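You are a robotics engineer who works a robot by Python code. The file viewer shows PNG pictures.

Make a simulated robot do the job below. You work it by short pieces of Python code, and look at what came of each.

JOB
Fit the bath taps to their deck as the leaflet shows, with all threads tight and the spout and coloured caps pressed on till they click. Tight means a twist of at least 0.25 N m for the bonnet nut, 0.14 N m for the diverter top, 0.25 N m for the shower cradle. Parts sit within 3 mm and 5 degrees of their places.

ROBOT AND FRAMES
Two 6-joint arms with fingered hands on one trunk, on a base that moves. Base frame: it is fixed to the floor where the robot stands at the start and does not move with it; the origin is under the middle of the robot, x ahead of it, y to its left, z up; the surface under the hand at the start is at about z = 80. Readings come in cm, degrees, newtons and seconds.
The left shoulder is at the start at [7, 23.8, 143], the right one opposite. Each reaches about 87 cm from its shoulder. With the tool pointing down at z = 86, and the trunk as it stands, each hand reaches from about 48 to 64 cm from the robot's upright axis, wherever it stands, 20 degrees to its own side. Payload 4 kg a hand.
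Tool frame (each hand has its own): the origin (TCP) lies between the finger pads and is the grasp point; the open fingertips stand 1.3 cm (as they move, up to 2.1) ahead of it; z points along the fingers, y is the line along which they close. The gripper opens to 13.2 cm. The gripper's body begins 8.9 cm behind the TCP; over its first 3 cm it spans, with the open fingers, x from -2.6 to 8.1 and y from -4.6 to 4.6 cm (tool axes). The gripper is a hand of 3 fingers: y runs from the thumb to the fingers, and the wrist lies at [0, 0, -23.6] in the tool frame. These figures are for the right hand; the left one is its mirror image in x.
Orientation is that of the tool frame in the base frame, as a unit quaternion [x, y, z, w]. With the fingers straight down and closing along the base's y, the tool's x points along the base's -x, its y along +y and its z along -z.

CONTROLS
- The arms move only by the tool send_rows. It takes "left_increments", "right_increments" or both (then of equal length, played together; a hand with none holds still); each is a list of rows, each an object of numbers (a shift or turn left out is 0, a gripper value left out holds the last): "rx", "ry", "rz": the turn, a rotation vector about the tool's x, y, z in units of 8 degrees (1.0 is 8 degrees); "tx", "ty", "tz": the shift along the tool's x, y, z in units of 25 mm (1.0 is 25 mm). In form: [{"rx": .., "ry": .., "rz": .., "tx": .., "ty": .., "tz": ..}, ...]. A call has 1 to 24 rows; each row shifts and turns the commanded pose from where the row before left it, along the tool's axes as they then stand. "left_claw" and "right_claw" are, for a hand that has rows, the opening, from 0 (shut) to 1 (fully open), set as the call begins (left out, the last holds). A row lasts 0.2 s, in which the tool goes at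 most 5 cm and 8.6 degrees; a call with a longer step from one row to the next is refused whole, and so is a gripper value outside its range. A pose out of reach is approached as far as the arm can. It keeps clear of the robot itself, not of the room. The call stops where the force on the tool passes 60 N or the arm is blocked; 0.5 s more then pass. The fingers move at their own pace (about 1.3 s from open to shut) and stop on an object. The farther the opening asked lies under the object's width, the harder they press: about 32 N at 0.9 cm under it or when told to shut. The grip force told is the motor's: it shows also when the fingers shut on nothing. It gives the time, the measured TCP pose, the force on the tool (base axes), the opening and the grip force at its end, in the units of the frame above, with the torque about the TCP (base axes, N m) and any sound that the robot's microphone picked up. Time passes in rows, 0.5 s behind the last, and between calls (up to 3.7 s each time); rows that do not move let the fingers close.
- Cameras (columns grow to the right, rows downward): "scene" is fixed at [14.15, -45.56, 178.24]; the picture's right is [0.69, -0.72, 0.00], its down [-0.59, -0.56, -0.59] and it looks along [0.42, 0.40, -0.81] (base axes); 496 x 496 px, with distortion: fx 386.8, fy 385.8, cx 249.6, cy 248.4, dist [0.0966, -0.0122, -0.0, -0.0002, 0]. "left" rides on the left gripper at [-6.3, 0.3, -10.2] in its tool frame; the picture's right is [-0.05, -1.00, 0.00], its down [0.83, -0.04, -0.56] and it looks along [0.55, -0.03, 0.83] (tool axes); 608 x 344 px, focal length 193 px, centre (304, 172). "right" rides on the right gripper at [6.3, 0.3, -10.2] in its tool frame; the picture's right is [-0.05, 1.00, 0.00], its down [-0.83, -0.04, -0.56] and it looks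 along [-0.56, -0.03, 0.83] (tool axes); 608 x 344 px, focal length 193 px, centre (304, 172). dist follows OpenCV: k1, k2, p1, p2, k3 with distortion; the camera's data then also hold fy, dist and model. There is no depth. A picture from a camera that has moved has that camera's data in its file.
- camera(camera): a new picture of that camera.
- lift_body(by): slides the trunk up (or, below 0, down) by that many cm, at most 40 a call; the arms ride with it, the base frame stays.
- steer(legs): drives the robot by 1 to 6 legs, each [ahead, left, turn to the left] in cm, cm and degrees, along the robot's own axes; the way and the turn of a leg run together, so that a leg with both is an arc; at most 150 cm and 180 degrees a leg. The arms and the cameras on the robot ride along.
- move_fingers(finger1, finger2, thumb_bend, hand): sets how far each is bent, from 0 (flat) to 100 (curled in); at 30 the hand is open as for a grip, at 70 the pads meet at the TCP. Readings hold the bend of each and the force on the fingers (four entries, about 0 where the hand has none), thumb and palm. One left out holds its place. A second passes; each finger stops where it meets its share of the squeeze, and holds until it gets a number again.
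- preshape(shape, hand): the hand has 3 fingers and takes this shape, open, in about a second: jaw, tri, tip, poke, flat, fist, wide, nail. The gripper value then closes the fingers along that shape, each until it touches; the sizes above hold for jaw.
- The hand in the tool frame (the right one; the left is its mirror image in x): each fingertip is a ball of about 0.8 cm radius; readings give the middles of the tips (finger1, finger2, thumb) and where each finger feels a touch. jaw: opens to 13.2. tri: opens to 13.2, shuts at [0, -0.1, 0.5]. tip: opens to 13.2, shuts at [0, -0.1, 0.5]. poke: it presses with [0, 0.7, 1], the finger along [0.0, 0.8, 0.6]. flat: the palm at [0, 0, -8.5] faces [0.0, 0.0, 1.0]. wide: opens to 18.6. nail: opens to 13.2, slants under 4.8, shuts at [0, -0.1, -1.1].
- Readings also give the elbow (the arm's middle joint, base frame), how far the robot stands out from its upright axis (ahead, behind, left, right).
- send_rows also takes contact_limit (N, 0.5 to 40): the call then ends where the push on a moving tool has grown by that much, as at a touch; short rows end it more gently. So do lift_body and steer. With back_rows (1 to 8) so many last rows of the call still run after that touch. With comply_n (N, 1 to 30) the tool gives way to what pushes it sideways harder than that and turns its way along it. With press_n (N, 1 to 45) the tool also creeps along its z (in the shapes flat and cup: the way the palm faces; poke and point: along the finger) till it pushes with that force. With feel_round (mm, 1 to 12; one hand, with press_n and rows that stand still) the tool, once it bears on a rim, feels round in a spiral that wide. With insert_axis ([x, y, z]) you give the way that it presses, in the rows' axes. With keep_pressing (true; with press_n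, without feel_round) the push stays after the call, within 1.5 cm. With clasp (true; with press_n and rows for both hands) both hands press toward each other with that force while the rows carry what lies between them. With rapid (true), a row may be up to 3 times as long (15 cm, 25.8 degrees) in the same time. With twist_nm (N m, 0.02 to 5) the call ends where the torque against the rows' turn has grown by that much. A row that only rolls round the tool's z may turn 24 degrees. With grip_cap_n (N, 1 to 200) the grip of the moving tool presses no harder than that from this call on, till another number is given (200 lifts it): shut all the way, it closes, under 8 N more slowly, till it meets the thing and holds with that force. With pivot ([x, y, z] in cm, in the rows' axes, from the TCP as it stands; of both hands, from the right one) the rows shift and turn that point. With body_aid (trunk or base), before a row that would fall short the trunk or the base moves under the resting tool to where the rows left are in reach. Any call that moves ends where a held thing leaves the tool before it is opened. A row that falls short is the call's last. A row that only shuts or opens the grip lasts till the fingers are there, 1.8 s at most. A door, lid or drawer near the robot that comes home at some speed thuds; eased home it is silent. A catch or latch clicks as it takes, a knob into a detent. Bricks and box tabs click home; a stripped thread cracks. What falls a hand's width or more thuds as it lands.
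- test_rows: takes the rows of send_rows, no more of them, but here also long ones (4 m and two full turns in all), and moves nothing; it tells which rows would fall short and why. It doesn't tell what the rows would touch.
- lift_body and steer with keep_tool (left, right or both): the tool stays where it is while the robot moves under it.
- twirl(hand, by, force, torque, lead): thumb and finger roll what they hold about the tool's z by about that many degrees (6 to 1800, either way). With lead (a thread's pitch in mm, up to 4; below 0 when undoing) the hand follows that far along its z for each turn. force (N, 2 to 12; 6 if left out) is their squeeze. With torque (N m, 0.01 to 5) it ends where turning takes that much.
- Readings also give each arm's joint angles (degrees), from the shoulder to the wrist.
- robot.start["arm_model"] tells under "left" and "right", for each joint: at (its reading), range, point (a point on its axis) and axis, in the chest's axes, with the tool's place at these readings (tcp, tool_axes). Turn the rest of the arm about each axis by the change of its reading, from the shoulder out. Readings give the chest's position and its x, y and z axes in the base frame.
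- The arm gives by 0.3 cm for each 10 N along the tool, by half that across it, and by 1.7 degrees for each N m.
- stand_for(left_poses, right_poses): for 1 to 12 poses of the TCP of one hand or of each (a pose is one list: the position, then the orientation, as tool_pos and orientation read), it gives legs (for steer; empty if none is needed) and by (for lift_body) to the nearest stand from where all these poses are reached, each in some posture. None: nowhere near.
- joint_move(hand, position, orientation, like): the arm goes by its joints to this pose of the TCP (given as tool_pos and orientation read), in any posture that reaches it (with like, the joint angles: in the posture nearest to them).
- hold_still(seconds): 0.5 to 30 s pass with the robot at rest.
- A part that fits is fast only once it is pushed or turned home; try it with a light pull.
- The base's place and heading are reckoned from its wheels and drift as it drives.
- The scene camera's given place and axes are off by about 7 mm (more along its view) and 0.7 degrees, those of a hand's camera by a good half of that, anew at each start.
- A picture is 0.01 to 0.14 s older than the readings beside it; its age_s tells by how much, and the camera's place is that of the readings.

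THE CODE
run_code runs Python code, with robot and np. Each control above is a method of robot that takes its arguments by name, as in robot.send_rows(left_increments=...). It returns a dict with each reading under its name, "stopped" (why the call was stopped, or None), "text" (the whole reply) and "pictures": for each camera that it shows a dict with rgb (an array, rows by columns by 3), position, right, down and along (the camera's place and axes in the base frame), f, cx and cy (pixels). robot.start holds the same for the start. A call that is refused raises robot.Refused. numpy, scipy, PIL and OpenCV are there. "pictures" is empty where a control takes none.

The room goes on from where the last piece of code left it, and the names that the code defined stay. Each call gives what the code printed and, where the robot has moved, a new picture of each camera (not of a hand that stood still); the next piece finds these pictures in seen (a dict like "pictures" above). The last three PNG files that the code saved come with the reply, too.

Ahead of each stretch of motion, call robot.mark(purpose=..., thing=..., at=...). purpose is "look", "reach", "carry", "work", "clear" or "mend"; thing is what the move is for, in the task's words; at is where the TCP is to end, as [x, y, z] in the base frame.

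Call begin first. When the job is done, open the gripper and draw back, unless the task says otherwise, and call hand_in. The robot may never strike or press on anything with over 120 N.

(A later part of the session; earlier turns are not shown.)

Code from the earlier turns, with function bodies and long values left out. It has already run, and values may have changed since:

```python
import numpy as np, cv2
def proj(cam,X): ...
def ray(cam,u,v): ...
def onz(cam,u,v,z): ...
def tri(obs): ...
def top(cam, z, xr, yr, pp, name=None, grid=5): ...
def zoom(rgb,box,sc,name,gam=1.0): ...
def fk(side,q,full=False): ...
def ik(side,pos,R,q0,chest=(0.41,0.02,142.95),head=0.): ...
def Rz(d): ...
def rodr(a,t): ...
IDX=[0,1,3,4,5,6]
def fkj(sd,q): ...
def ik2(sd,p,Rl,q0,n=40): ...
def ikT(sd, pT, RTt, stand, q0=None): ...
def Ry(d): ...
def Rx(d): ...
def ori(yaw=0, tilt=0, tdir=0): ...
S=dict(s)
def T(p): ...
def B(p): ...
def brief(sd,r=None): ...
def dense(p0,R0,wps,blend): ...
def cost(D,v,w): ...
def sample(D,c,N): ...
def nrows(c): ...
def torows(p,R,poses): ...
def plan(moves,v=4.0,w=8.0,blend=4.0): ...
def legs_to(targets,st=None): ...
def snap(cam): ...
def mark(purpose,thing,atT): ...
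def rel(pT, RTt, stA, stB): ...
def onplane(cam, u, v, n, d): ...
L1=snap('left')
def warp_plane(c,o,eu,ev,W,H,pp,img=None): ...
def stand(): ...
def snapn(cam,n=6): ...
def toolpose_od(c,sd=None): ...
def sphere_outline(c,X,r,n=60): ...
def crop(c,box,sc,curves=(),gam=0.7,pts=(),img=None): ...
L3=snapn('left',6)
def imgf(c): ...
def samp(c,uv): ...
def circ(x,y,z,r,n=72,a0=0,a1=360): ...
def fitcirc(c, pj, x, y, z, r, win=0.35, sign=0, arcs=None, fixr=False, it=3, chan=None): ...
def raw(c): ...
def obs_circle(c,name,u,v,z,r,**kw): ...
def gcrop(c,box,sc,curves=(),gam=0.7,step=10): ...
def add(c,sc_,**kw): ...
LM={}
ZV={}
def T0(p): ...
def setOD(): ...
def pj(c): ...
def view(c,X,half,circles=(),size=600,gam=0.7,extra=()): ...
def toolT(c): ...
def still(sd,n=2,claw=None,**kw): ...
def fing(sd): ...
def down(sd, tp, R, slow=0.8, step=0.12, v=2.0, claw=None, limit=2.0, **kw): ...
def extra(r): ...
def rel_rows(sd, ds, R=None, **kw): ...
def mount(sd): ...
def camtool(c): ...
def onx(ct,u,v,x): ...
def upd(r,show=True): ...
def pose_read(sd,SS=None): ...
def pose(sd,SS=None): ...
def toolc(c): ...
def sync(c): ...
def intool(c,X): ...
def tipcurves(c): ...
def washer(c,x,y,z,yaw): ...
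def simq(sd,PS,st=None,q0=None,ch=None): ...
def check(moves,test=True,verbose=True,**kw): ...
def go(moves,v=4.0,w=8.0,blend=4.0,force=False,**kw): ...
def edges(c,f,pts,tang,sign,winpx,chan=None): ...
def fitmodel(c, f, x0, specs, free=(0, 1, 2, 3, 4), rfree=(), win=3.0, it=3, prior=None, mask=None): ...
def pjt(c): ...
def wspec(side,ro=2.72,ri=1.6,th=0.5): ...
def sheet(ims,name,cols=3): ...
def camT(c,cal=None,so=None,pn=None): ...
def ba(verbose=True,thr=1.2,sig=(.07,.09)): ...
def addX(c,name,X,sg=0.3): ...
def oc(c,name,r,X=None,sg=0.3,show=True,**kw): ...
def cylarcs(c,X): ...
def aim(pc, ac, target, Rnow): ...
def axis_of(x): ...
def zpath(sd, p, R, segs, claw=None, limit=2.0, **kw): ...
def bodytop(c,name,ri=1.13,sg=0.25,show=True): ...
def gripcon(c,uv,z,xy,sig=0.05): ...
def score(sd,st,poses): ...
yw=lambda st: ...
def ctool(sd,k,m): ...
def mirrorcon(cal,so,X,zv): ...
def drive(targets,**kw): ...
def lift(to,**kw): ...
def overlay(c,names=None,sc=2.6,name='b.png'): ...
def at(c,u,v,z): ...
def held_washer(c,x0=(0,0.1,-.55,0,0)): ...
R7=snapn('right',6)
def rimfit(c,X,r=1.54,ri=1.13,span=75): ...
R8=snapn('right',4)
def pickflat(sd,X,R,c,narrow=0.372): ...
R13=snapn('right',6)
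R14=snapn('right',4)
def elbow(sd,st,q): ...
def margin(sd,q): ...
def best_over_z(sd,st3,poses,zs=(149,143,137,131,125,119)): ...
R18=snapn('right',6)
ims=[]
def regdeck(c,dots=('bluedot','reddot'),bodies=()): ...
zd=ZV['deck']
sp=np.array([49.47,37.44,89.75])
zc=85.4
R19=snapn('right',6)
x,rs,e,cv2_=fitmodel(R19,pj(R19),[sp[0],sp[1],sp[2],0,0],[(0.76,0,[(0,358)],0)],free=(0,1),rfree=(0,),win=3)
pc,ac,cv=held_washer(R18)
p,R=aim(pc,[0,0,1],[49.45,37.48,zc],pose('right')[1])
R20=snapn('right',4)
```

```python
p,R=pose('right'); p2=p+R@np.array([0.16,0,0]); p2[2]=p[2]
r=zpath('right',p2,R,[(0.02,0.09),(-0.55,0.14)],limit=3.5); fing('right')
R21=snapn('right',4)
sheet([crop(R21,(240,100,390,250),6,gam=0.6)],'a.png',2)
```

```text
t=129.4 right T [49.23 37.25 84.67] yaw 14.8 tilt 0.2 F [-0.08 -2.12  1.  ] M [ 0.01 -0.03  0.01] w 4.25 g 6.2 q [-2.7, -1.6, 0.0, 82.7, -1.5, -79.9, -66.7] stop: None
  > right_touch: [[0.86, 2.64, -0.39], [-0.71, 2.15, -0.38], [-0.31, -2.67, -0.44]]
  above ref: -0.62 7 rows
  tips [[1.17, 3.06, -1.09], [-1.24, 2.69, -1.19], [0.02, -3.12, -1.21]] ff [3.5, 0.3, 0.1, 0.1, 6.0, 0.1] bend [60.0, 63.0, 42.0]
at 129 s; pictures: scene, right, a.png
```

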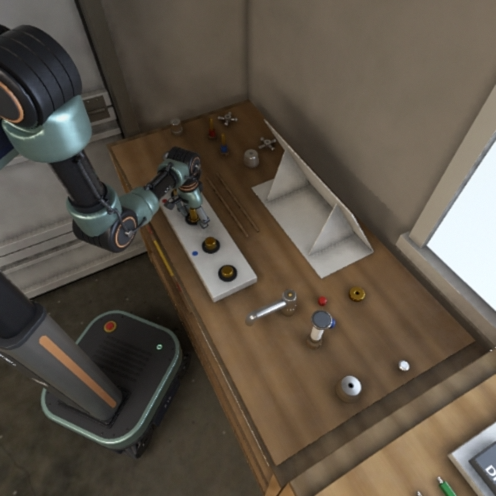

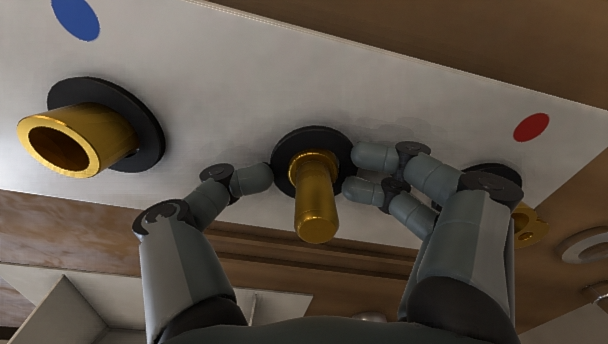

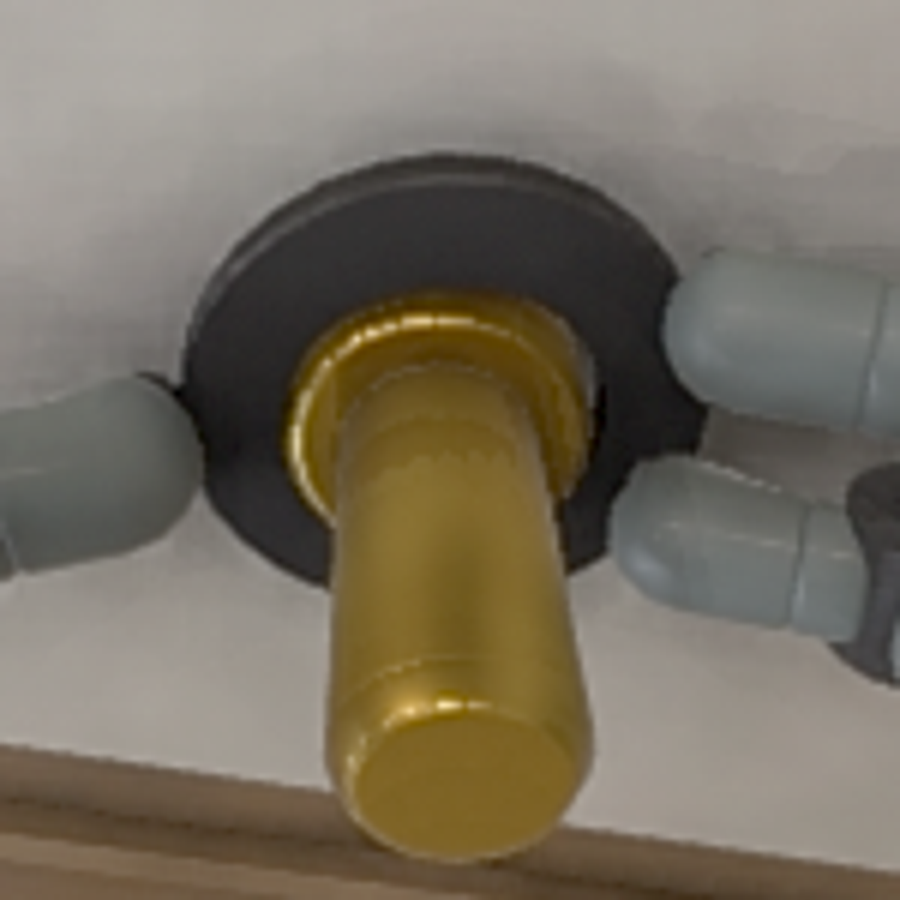

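```python
p,R=pose('right')
mark('clear','washer on the spout spigot',(p[0],p[1]-2,100))
r=rel_rows('right',[(0,0,0.25)],right_claw=0.43,grip_cap_n=200)
go({'right':[(p+[0,0,7],R),((p[0]+0.5,p[1]-2,100),R)]})
R22=snapn('right',6); C7=snapn('scene',6)
zoom(R22['rgb'],(0,0,608,200),3,'a.png',0.7)
for n in ('cold','spig','hot','stud'):
    X=LM[n]; a=cylarcs(R22,X)
    x,rs,e,cv=fitmodel(R22,pj(R22),[X[0],X[1],zd,0,0],[(2.745,0,[(a+110,a+250)],1),(2.745,0.45,[(a-70,a-35),(a+35,a+70)],1)],free=(0,1,2),win=2); print(n,x[:3]-[X[0],X[1],zd],round(e,2))
```

```text
t=130.2 right T [49.29 37.4  85.03] yaw 14.8 tilt 0.1 F [ 0.57  0.18 -0.9 ] M [ 0.05  0.01 -0.01] w 5.08 g 0.1 q [-2.8, -1.6, 0.0, 83.2, -1.5, -80.3, -66.7] stop: None
t=131.7 right T [49.69 35.58 99.75] yaw 14.8 tilt 0.1 F [ 0.52  0.68 -0.3 ] M [-0.   -0.03 -0.02] w 5.57 g 0.0 q [-5.2, 1.6, 0.0, 112.7, 1.8, -107.5, -66.1] stop: None
cold [-0.07  0.23  0.33] 0.07
spig [-0.13  0.13  0.27] 0.05
hot [-0.02  0.04  0.16] 0.11
stud [-0.1   0.22  0.38] 0.05
at 132 s; pictures: scene, right, a.png
```

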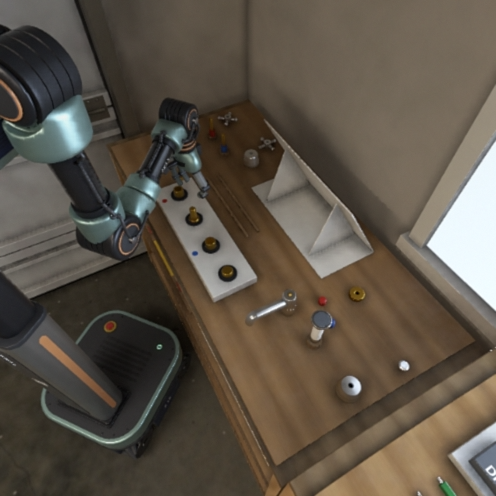

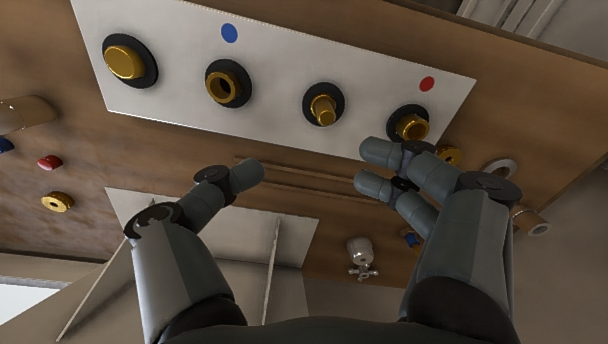

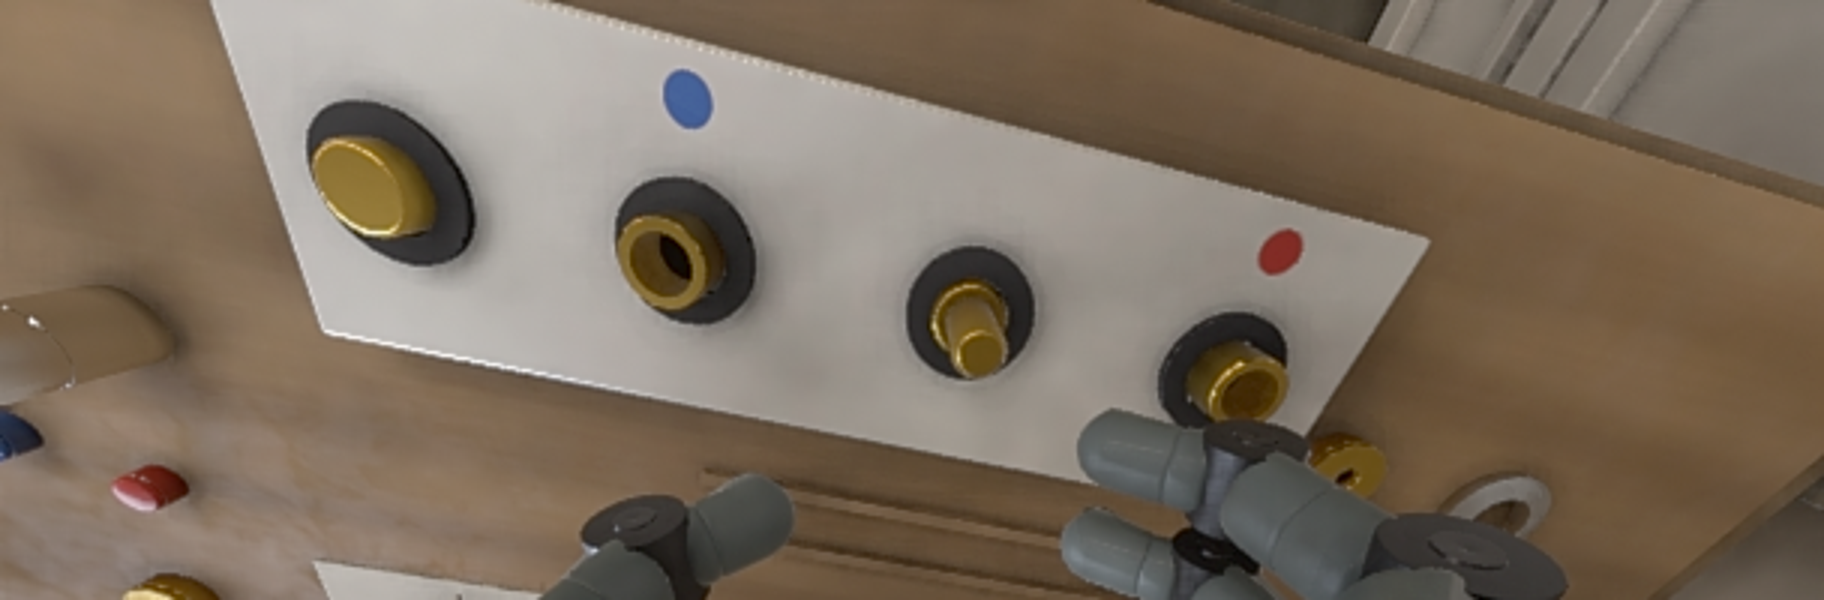

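```python
zt=81.25; zd=84.3; zb=87.28
ims=[]
for c,X in [(L3,(73.6,74.2)),(L3,(73.7,64)),(L1,(73.6,74.2))]:
    cs_=[(X[0],X[1],zt,1.6),(X[0],X[1],zt+1,1.6),(X[0],X[1],84.3,1.05),(X[0],X[1],89.6,.5)]
    ims.append(view(c,[X[0],X[1],84],60 if c is L3 else 35,cs_,600))
sheet(ims,'a.png',3)
res=[]
for L in (32,35,38,41):
  for h in (-32,-36,-40,-44):
    for cz in (137,140,143):
        st=(4.5,L,h,cz); R=ori(h+40)
        ps=[((73.6,74.2,84.3),R),((73.6,74.2,91),R),((73.7,64,84.3),R),((73.7,64,91),R),((49.5,49.4,88),R),((49.5,49.4,96),R),((49.4,25.4,88),R),((49.4,25.4,94),R),((54,60.3,82.5),R),((54,60.3,94),R)]
        m=score('left',st,ps); res.append((m.min(),st,m.round(0)))
for x in sorted(res,key=lambda x:-x[0])[:8]: print(x[1],x[2])
```

```text
(4.5, 41, -36, 143) [ 8. 26. 24. 34. 25. 16. -7. -9. 40.  4.]
(4.5, 41, -32, 143) [ -0.  30.  20.  31.  22.   9. -11. -14.  40.  23.]
(4.5, 38, -32, 140) [ 10.  26.  27.  29.  21.  13.  -9. -13.  36. -21.]
(4.5, 38, -32, 143) [-21.  24.  17.  33.  25.  15.  -8. -11.  41.  11.]
(4.5, 41, -32, 140) [ 18.  28.  30.  27.  17.   5. -12. -22.  38.  12.]
(4.5, 38, -36, 143) [-20.  24.  21.  31.  29.  19.  -4.  -6.  35. -22.]
(4.5, 41, -36, 140) [ 22.  21.  34.  31.  21.  13.  -8. -11.  35. -22.]
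(4.5, 35, -32, 143) [-23.  17.  12.  34.  29.  20.  -5.  -8.  36. -20.]
at 132 s; pictures: a.png
```

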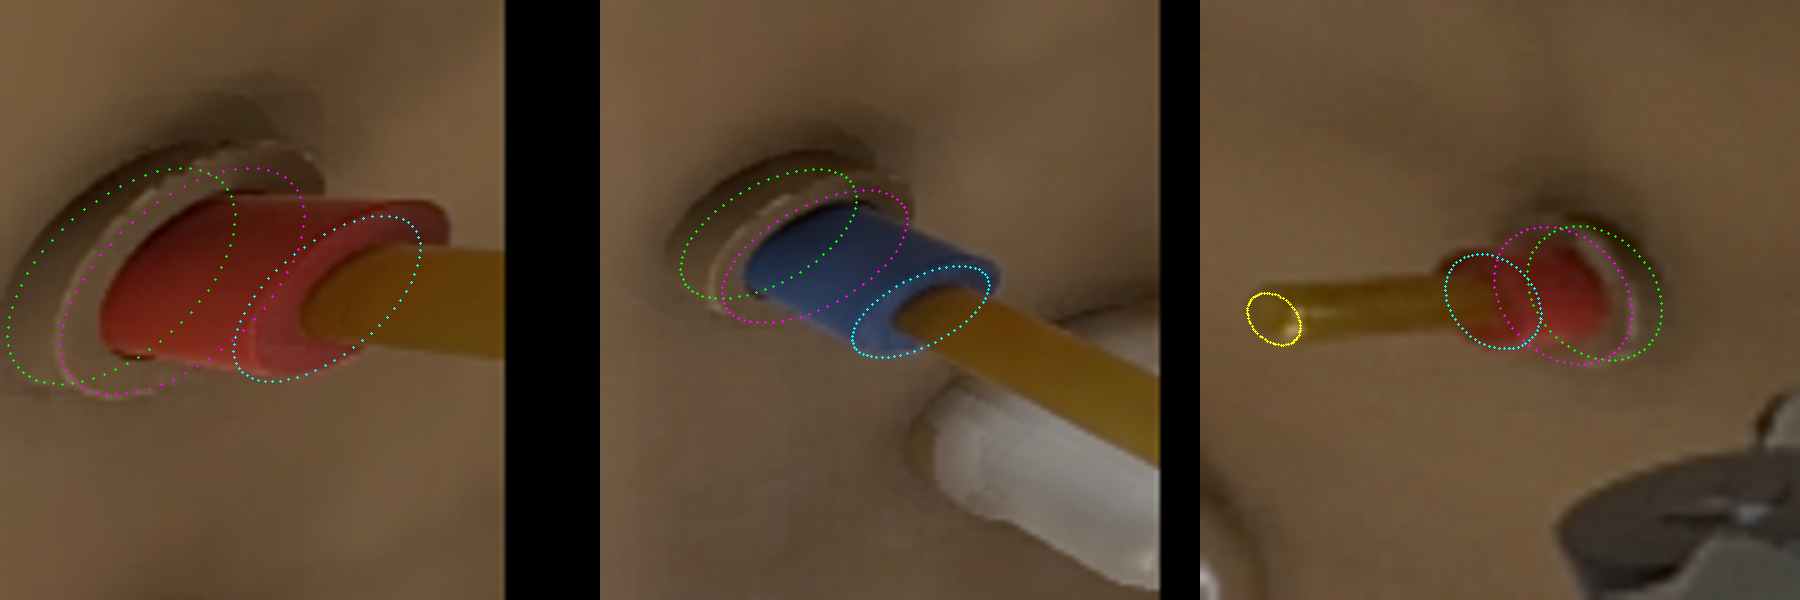

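```python
for st in [(4.5,33,-36,137),(4.5,33,-36,139),(4.5,35,-39,139),(4.5,36,-40,140),(4.5,38,-42,141)]:
    print(st); R=ori(st[2]+40)
    for nm,p in [('red',(73.6,74.2,84.3)),('red+',(73.6,74.2,91)),('blue',(73.7,64,84.3)),('blue+',(73.7,64,91)),('hot',(49.5,49.4,88)),('hot+',(49.5,49.4,95)),('cold',(49.4,25.4,88)),('cold+',(49.4,25.4,94)),('nut',(54,60.3,82.5)),('nut+',(54,60.3,88))]:
        q,e=ikT('left',p,R,st); print('  ',nm,q[IDX].round(0),round(e,1),end='')
        if nm in('blue+','cold+','nut+'): print()
```

```text
(4.5, 33, -36, 137)
   red [ 15.  56.  30.  58. -70.  81.] 0.0   red+ [ -2.  67.  50.  73. -74.  92.] 0.0   blue [  8.  52.  53.  54. -75. 101.] 0.0   blue+ [ -0.  62.  66.  64. -79. 109.] 0.0
   hot [-39.  64. 122.  49. -70. 161.] 0.0   hot+ [-35.  76. 131.  60. -75. 169.] 4.5   cold [  -1.   -8.  108.   -8. -107.  127.] 0.0   cold+ [   2.  -10.  115.  -11. -115.  125.] 1.4
   nut [-50.  75. 102.  63. -45. 147.] 0.0   nut+ [-62. 100. 110.  75. -32. 160.] 6.0
(4.5, 33, -36, 139)
   red [ 28.  52.  13.  50. -65.  72.] 0.0   red+ [  2.  63.  46.  68. -73.  90.] 0.0   blue [ 10.  49.  48.  51. -73.  98.] 0.0   blue+ [  2.  59.  63.  61. -78. 107.] 0.0
   hot [-36.  56. 119.  45. -73. 155.] 0.0   hot+ [-41.  80. 129.  58. -66. 171.] 4.7   cold [  -1.   -8.  105.   -8. -103.  128.] 0.0   cold+ [   1.   -9.  113.  -10. -114.  126.] 0.0
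   nut [-42.  65.  99.  58. -52. 140.] 0.0   nut+ [-60.  93. 107.  72. -34. 156.] 4.0
(4.5, 35, -39, 139)
   red [  9.  56.  31.  62. -67.  79.] 0.0   red+ [-10.  68.  51.  79. -69.  92.] 0.0   blue [  4.  52.  53.  56. -71. 100.] 0.0   blue+ [ -6.  63.  67.  67. -74. 108.] 0.0
   hot [-38.  57. 121.  44. -72. 157.] 0.0   hot+ [-40.  77. 130.  57. -69. 170.] 4.9   cold [  -1.   -6.  105.   -7. -104.  128.] 0.0   cold+ [   1.   -8.  113.   -8. -114.  127.] 0.0
   nut [-47.  67. 101.  58. -48. 143.] 0.0   nut+ [-51.  78. 109.  66. -47. 150.] 5.1
(4.5, 36, -40, 140)
   red [  8.  55.  30.  63. -65.  79.] 0.0   red+ [-12.  67.  52.  79. -67.  92.] 0.0   blue [  3.  51.  52.  56. -70.  99.] 0.0   blue+ [ -7.  62.  66.  67. -73. 108.] 0.0
   hot [-37.  53. 119.  42. -73. 154.] 0.0   hot+ [ -51.   96.  130.   56.  -51. -172.] 4.7   cold [  -1.   -6.  102.   -6. -102.  129.] 0.0   cold+ [   1.   -8.  111.   -8. -112.  127.] 0.0
   nut [-45.  63.  99.  56. -50. 141.] 0.0   nut+ [-65.  96. 109.  68. -29. 162.] 4.5
(4.5, 38, -42, 141)
   red [  4.  55.  33.  66. -64.  80.] 0.0   red+ [-17.  68.  54.  82. -64.  92.] 0.0   blue [  1.  51.  52.  57. -69.  99.] 0.0   blue+ [-10.  63.  67.  68. -71. 109.] 0.0
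   hot [-35.  48. 118.  39. -75. 151.] 0.0   hot+ [ -51.   92.  129.   53.  -53. -172.] 1.8   cold [   0.   -6.  100.   -6. -100.  129.] 0.0   cold+ [   2.   -7.  109.   -8. -110.  128.] 0.0
   nut [-43.  59.  99.  53. -52. 140.] 0.0   nut+ [-59.  85. 109.  62. -37. 158.] 5.5
at 132 s; pictures: none, as the robot has not moved
```

```python
SL=(4.3,38,-42)
mark('reach','red cartridge',(73.6,74.4,84.3))
drive([SL]); brief('left')
L24=snapn('left',6)
overlay(L24,['spig','cold','hot','stud','bluedot','reddot','dNL','dFL','nutL'])
```

```text
stand [  4.24  37.74 -40.87 148.91] stop: None
t=135.6 left T [51.82 47.47 99.91] yaw -17.7 tilt 0.3 F [ 0.43 -0.71  0.1 ] M [ 0.01 -0.05 -0.01] w 5.7 g 0.1 q [-27.6, 51.1, 0.0, 120.1, 43.7, -83.0, 136.3] stop: None
at 136 s; pictures: scene, right, left, b.png
```

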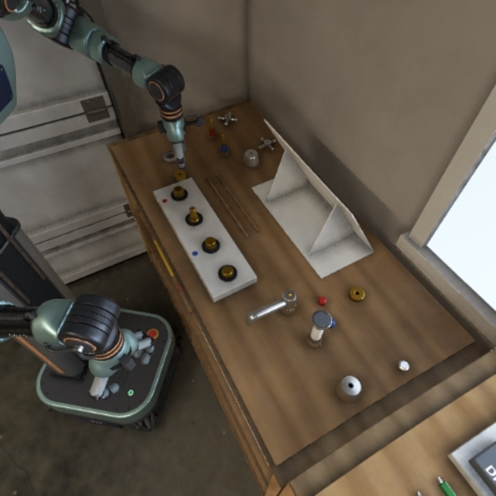

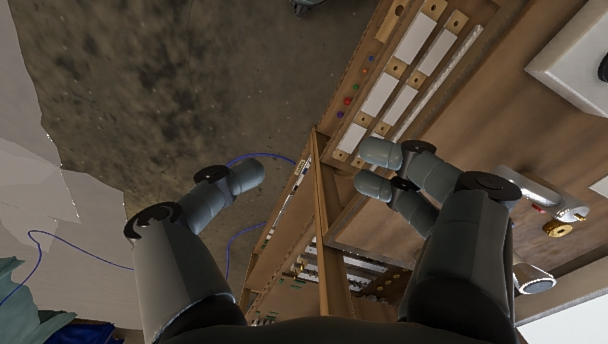

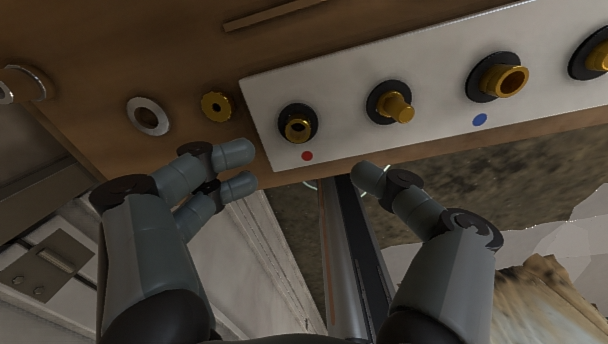

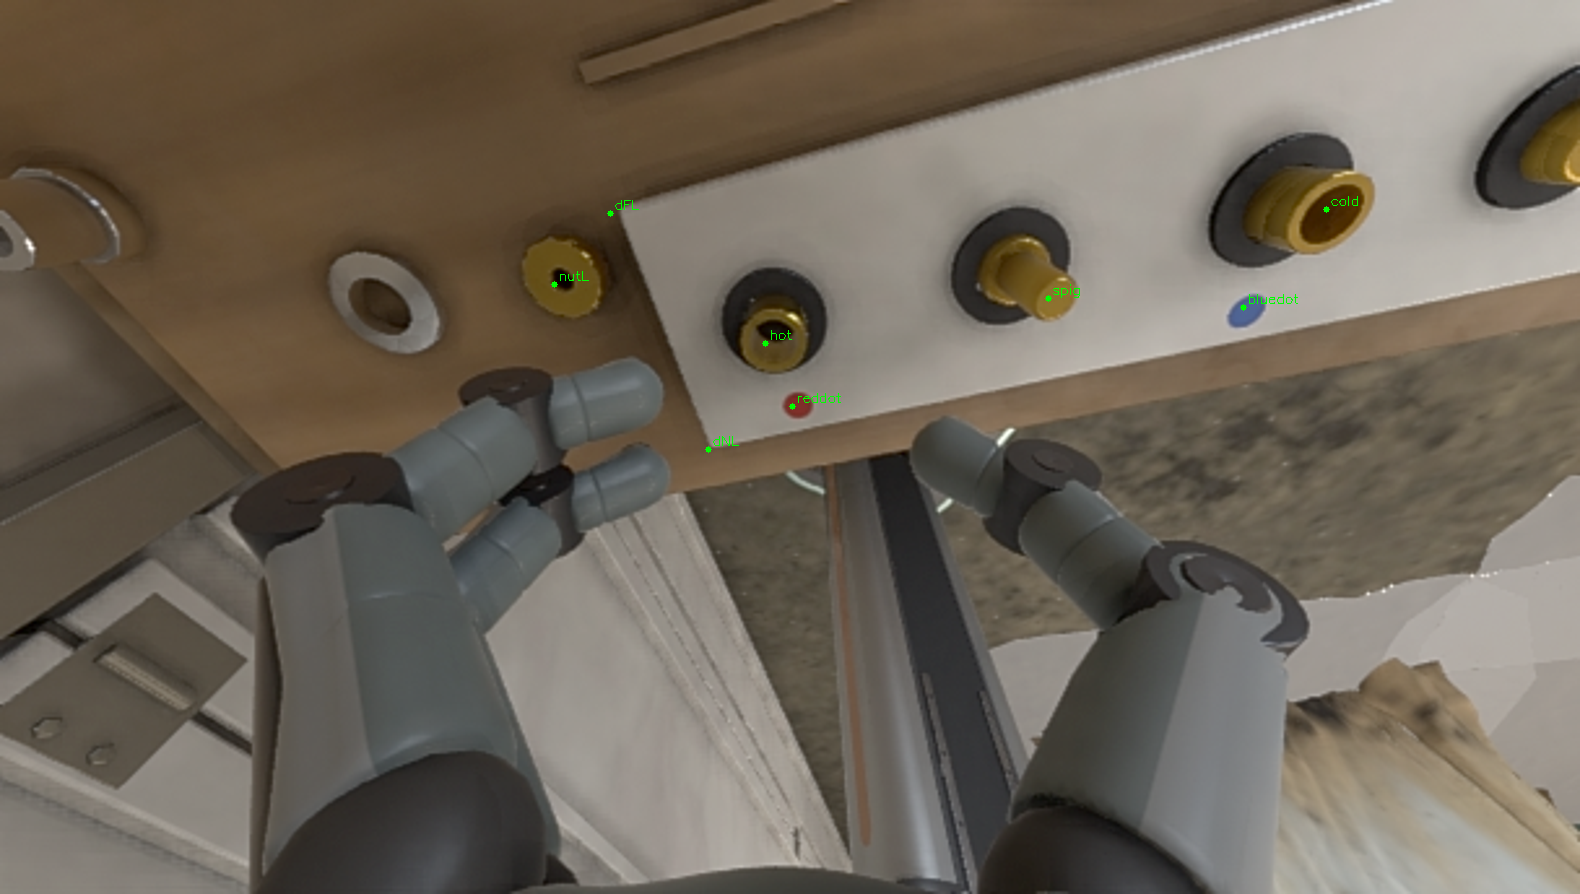

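```python
def dots(c,which=('bluedot','reddot')):
    # find the coloured dots near their predicted places
    for n in which:
        uv=pj(c)(LM[n])[0]; im=imgf(c); k=0 if n=='reddot' else 2
        sc_=im[...,k]-np.maximum(im[...,1],im[...,2-k]); Y,X_=np.mgrid[:im.shape[0],:im.shape[1]]
        sc_=sc_/(im.sum(2)/3+10)*(np.hypot(X_+.5-uv[0],Y+.5-uv[1])<22)*(im[...,1]<0.62*im[...,k] if n=='reddot' else 1)
        m=sc_>0.5*sc_.max(); u,v=X_[m].mean()+.5,Y[m].mean()+.5
        oc(c,n,.87,X=at(c,u,v,LM[n][2]),sign=1,chan=(1,.5,0) if n=='bluedot' else (0,1,1),sg=.2,win=.35)
ims=[]; dots(L24)
oc(L24,'cold',1.13,X=at(L24,1330/2.6,209/2.6,zb),sign=1,chan=(1,1,0),win=.3,sg=.3)
oc(L24,'nutL',.62,X=at(L24,563/2.6,277/2.6,82.8),sign=1,win=.25,sg=.4)
add(L24,2.6,spig=(1052,298),hot=(773,339))
ba(thr=1.7); sheet(ims,'a.png',4); print(np.round(stand(),2))
r=upd(robot.preshape(shape='tip',hand='left'))
rc=np.array([73.6,74.4,0]); Rg=ori(5)
go({'left':[((rc[0],rc[1],94.5),Rg)]},claw=0.3); fing('left')
L25=snapn('left',6)
zoom(L25['rgb'],(150,0,608,260),4,'b.png',0.6)
```

```text
58 bluedot [43.89 25.24 84.31] d [0.01 0.01] r 0.87 e 0.008
58 reddot [44.33 49.14 84.31] d [-0.03  0.  ] r 0.86 e 0.007
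58 cold [49.08 25.15 87.28] d [-0.28 -0.15] r 1.13 e 0.009
58 nutL [54.12 59.71 82.8 ] d [-0.14  0.09] r 0.60 e 0.015
rms px 0.43 it 5
left [ 0.13 -0.1  -0.11  0.32 -0.26 -0.21] +- [0.06 0.05 0.07 0.1  0.08 0.07]
right [-0.43 -0.05 -0.49  0.1   0.01 -0.13] +- [0.06 0.05 0.07 0.1  0.08 0.08]
scene [-0.32 -0.07 -1.03 -0.42 -0.05  0.01] +- [0.29 0.3  0.17 0.14 0.14 0.11]
stand 3 [-0.1   0.02 -0.06]
stand 4 [ 0.1  -0.17  0.65]
{'body': (87.28, 0.06), 'cap': (82.42, 0.16), 'deck': (84.31, 0.06), 'div': (83.48, 0.13), 'h': (83.28, 0.23), 'nut': (82.8, 0.06), 'pTL': (107.6, 0.17), 'pin': (91.2, 0.1), 'redtip': (89.58, 0.32), 'sh': (85.5, 0.1), 'spig': (89.75, 0.07), 'stud': (86.22, 0.08), 'table': (81.22, 0.05)}
  out 7 hot [1.65 0.57]
  out 4 tNR [1.03 1.84]
  out 58 spig [1.75 0.68]
[  4.42  37.55 -40.17 148.91]
t=139.0 left T [73.9  74.56 94.53] yaw 4.9 tilt 0.5 F [-0.82  0.26 -0.3 ] M [-0.01  0.04  0.01] w 3.93 g 0.1 q [4.5, 56.8, 0.0, 37.4, 64.9, -67.5, 88.8] stop: None
  tips [[-1.27, 2.7, 0.5], [1.2, 2.71, 0.51], [-0.06, -2.86, 0.42]] ff [0.0, 0.0, 0.0, 0.1, 0.0, 0.1] bend [58.0, 58.0, 58.0]
at 139 s; pictures: scene, left, a.png, b.png
```

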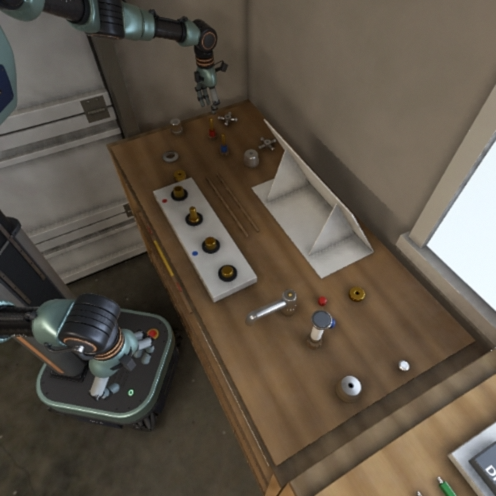

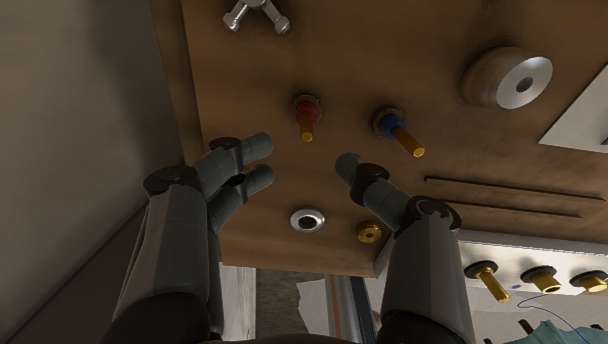

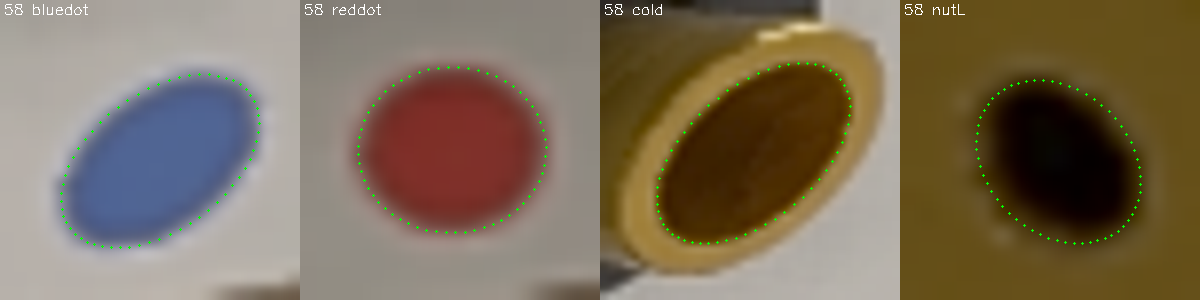

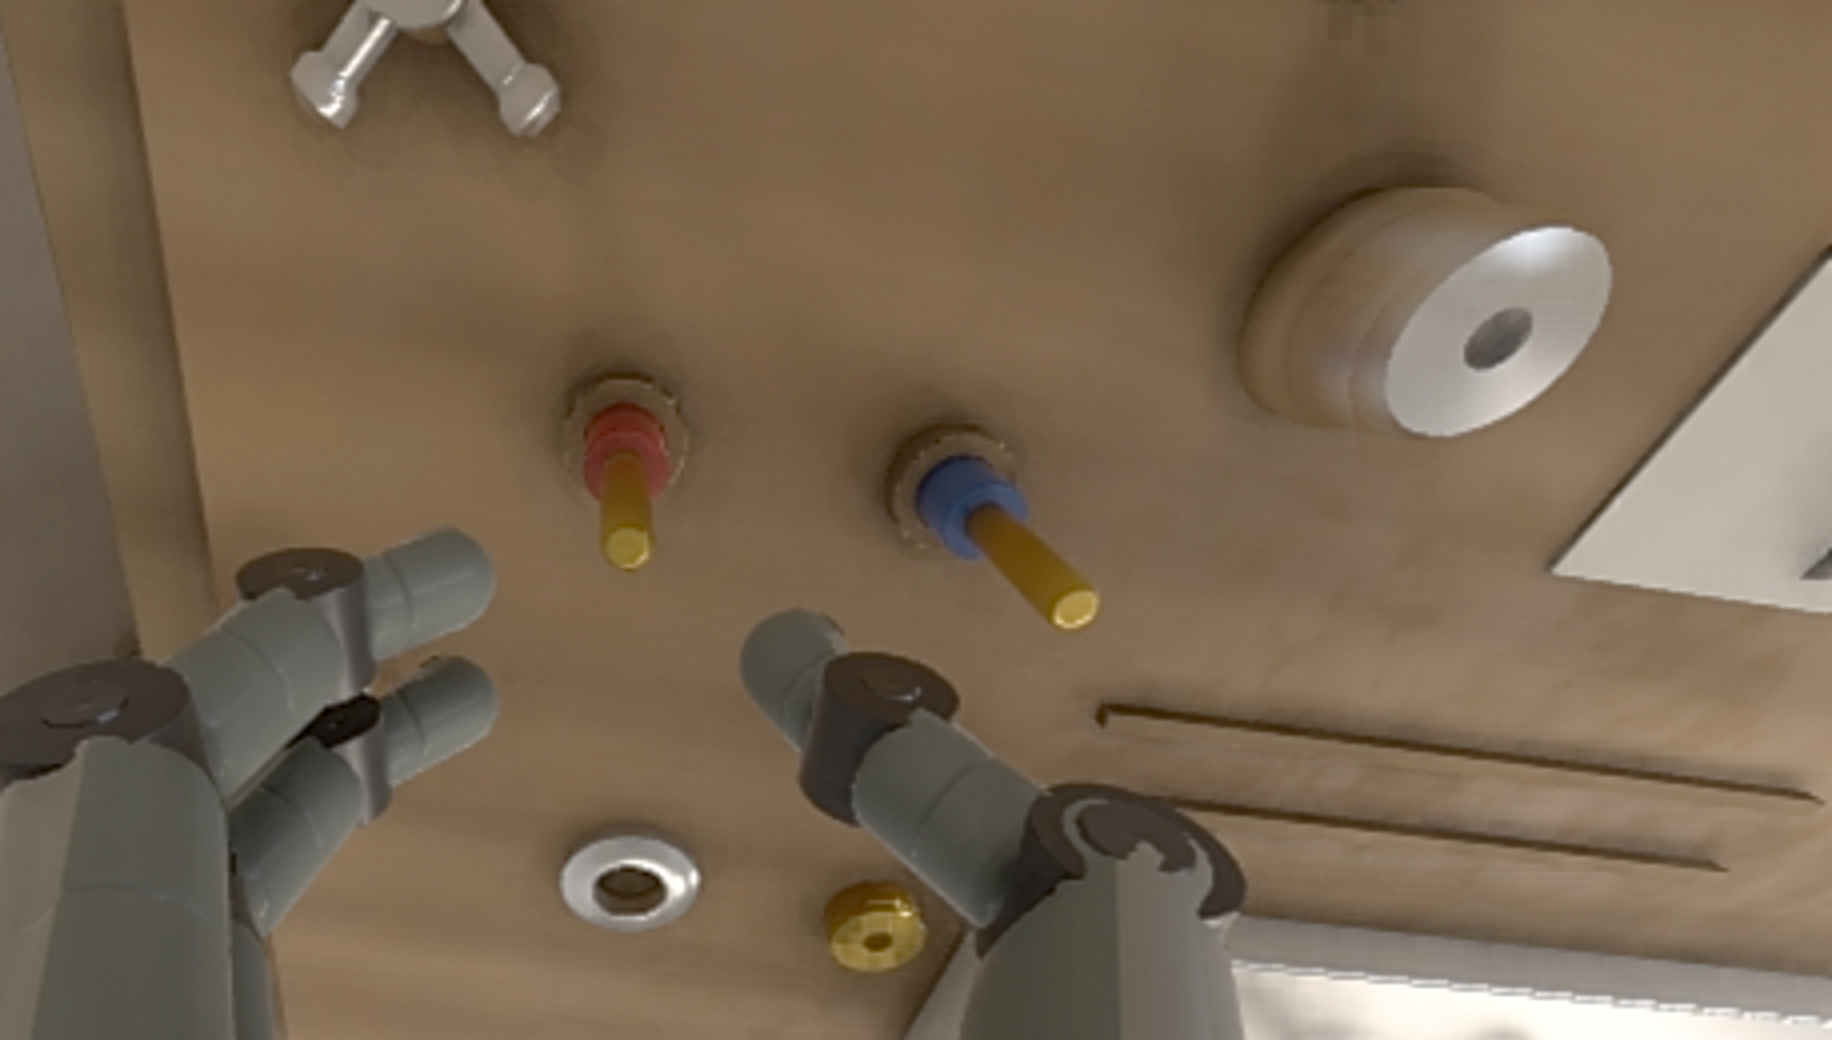

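```python
def cartfit(c,X,col,ztop=84.35):
    a=cylarcs(c,X); ch=(-1,1,0) if col=='red' else (1,0,-1)
    sp_=[(1.05,0,[(a-100,a-40),(a+40,a+100)],1,ch),(1.08,82.05-ztop,[(a+100,a+260)],1,ch)]
    x,rs,e,cv=fitmodel(c,pj(c),[X[0],X[1],ztop,0,0],sp_,free=(0,1),rfree=(0,1),win=3); return x,rs,e,cv
ims=[]
for col,X,tipuv in [('red',(73.7,74.4),(307,136.6)),('blue',(73.8,64),(418.8,152))]:
    x,rs,e,cv=cartfit(L25,X,col); print(col,x,rs,e,[at(L25,*tipuv,z) for z in (89.4,89.6,89.8)])
    ims.append(view(L25,[x[0],x[1],85],35,[(x[0],x[1],89.6,.52)],500,extra=cv))
    LM[col+'c']=np.array([x[0],x[1],84.35])
addX(L25,'redtip',at(L25,307,136.6,89.6),.5)
oc(L25,'shL',.62,sign=1,win=.3)
X=LM['shL']; print(fitcirc(L25,pj(L25),X[0],X[1],X[2],2.0,sign=-1,win=.4))
ims[-1]=view(L25,X-[0,0,2],60,[(X[0],X[1],X[2],2.0),(X[0],X[1],zt,2.6),(X[0],X[1],zt+1.5,2.6)],500)
sheet(ims,'a.png',3)
print(intool(L25,LM['redc']))
```

```text
red [73.63 74.36 84.35  0.    0.  ] [1.13 1.14] 0.08776809143861855 [array([73.67, 74.37, 89.4 ]), array([73.76, 74.39, 89.6 ]), array([73.84, 74.4 , 89.8 ])]
blue [73.59 64.26 84.35  0.    0.  ] [1.13 1.17] 0.06148951190632769 [array([73.59, 64.23, 89.4 ]), array([73.68, 64.38, 89.6 ]), array([73.77, 64.53, 89.8 ])]
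59 shL [79.83 54.99 85.5 ] d [0.02 0.3 ] r 0.66 e 0.007
(array([79.83, 55.09, 85.5 ]), np.float64(2.1931802545995724), 0.010013659881529115)
[ 0.05 -0.17 10.25]
at 139 s; pictures: a.png
```

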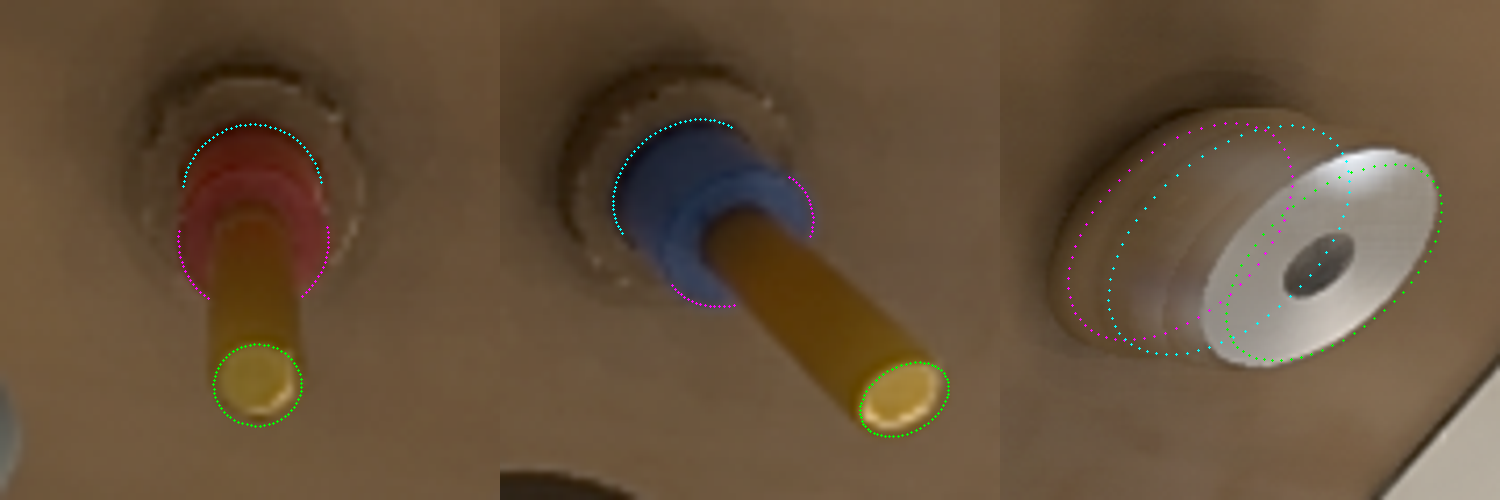

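```python
p,_=toolc(L25)
lift(S['chest position'][2]-(p[2]-84.3)); brief('left')
L26=snapn('left',4)
x,rs,e,cv=cartfit(L26,LM['redc'],'red'); print(x,rs,e,intool(L26,x[:3]))
sheet([crop(L26,(220,110,390,270),6,cv+tipcurves(L26),gam=0.55)],'a.png',2)
```

```text
chest 138.64 stop: None
t=140.8 left T [73.85 74.65 84.26] yaw 4.8 tilt 0.2 F [-0.06  0.51 -0.2 ] M [-0.03  0.03  0.04] w 3.93 g 0.0 q [4.3, 56.9, 0.0, 37.8, 64.8, -67.5, 89.2] stop: None
[73.7  74.25 84.35  0.    0.  ] [1.11 1.14] 0.17600707050559158 [ 0.13 -0.26 -0.12]
at 141 s; pictures: scene, right, left, a.png
```

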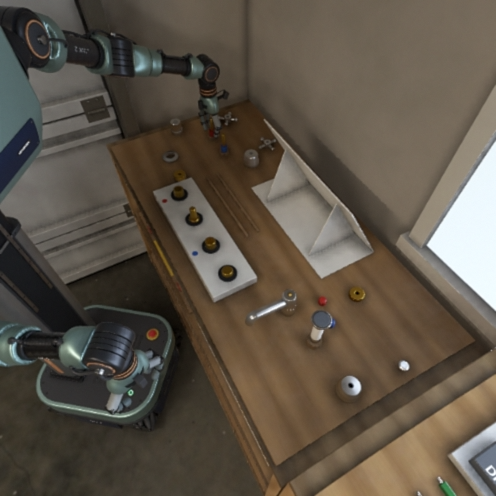

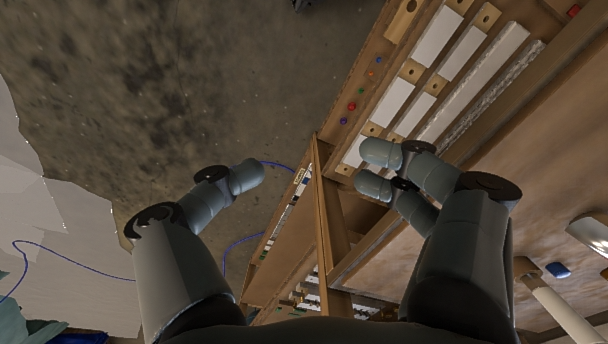

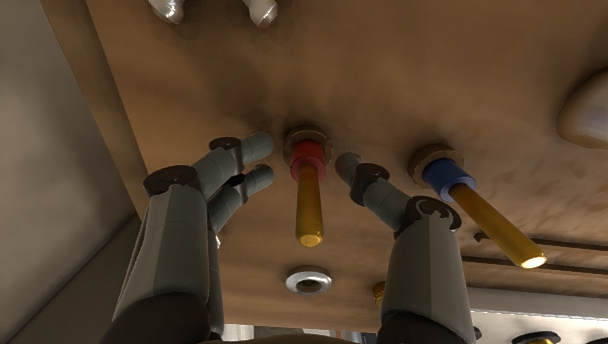

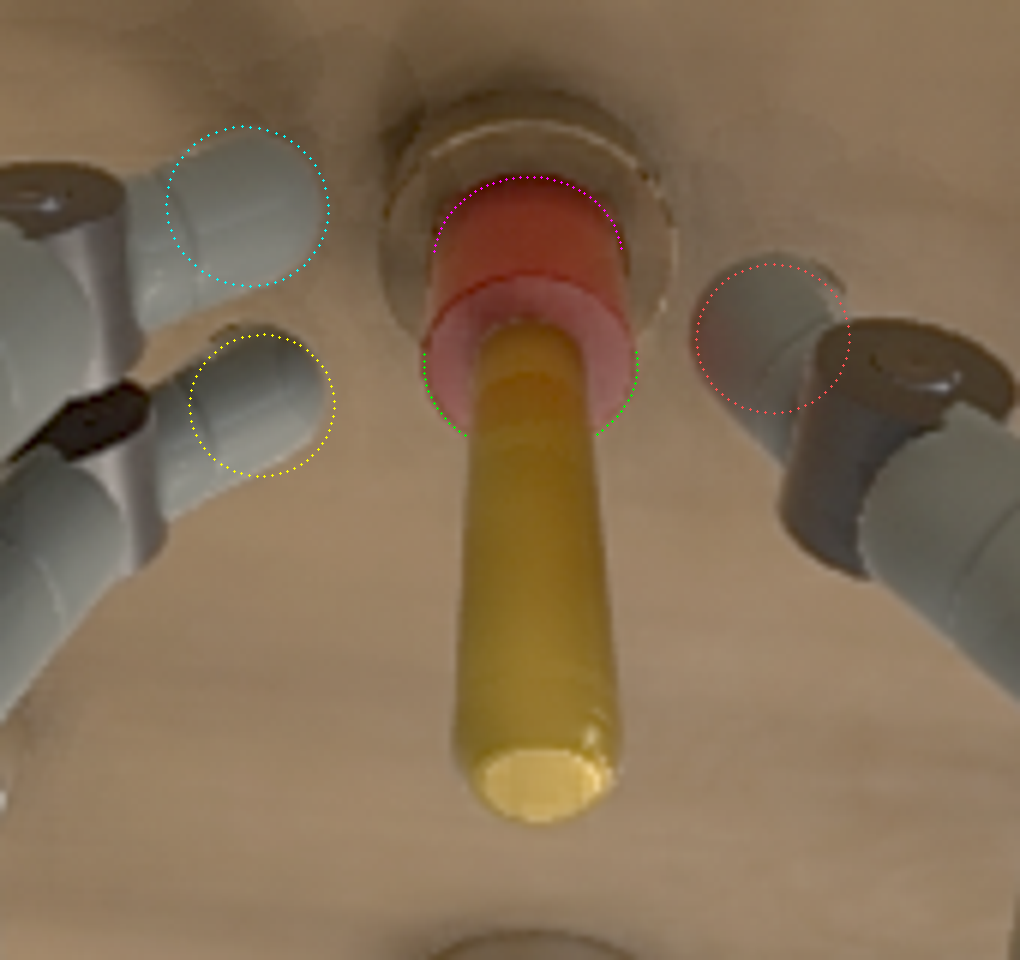

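```python
def shift(sd,d,n=1,**kw):
    d=np.array(d,float)/2.5/n; r=upd(robot.send_rows(**{sd+'_increments':[dict(tx=float(d[0]),ty=float(d[1]),tz=float(d[2]))]*n},**kw)); brief(sd,r); extra(r); return r
shift('left',(0.12,-0.40,0))
r=still('left',1,claw=0,grip_cap_n=10); fing('left')
L27=snapn('left',4)
def cartmodel(side,rb=1.09,rt=0.36,hb=3.1,hs=5.05,bottom=False):
    o=0 if side=='left' else 180
    sp_=[(rb,0,[(o+115,o+245)],0),(rb,0,[(o-85,o-50)],0),(rt,-hs,[(0,356)],-1),(0.52,-hs+0.3,[(o-100,o-80),(o+80,o+100)],0)]
    if bottom: sp_.append((rb,hb,[(o+125,o+245)],1,(0,0,0)))
    return sp_
for c in (L26,L27):
    x,rs,e,cv=fitmodel(c,pjt(c),[0.1,-.26 if c is L26 else .15,-.12,0,0],cartmodel('left'),free=(0,1,3,4),rfree=(0,2,3),win=4); print(x,rs,e)
sheet([crop(L27,(220,110,390,270),6,cv,gam=0.55)],'a.png',2)
```

```text
t=141.5 left T [73.68 74.17 84.25] yaw 4.8 tilt 0.2 F [0.51 0.37 0.5 ] M [-0.01  0.03 -0.03] w 3.93 g 0.1 q [3.3, 57.0, 0.0, 39.3, 65.1, -67.5, 90.3] stop: None
t=143.8 left T [73.59 74.07 84.29] yaw 4.8 tilt 0.2 F [ 0.69 -0.2  -0.3 ] M [-0.   -0.02 -0.03] w 1.48 g 6.9 q [2.6, 57.1, 0.0, 40.1, 65.4, -67.4, 90.9] stop: None
  > left_touch: [[-0.79, 0.88, 0.52], [0.75, 0.95, 0.5], [0.1, -0.97, 0.4]]
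  tips [[-1.21, 1.31, 0.55], [1.2, 1.39, 0.53], [-0.01, -1.67, 0.39]] ff [4.3, 2.8, 0.0, 0.0, 6.3, 0.0] bend [67.0, 66.0, 65.0]
[ 0.15 -0.17 -0.12 -1.09 -0.66] [1.13 1.09 0.4  0.62] 0.20991997085717473
[ 0.18  0.16 -0.12  0.65 -3.19] [1.12 1.09 0.46 0.63] 0.19359279888885617
at 144 s; pictures: scene, left, a.png
```

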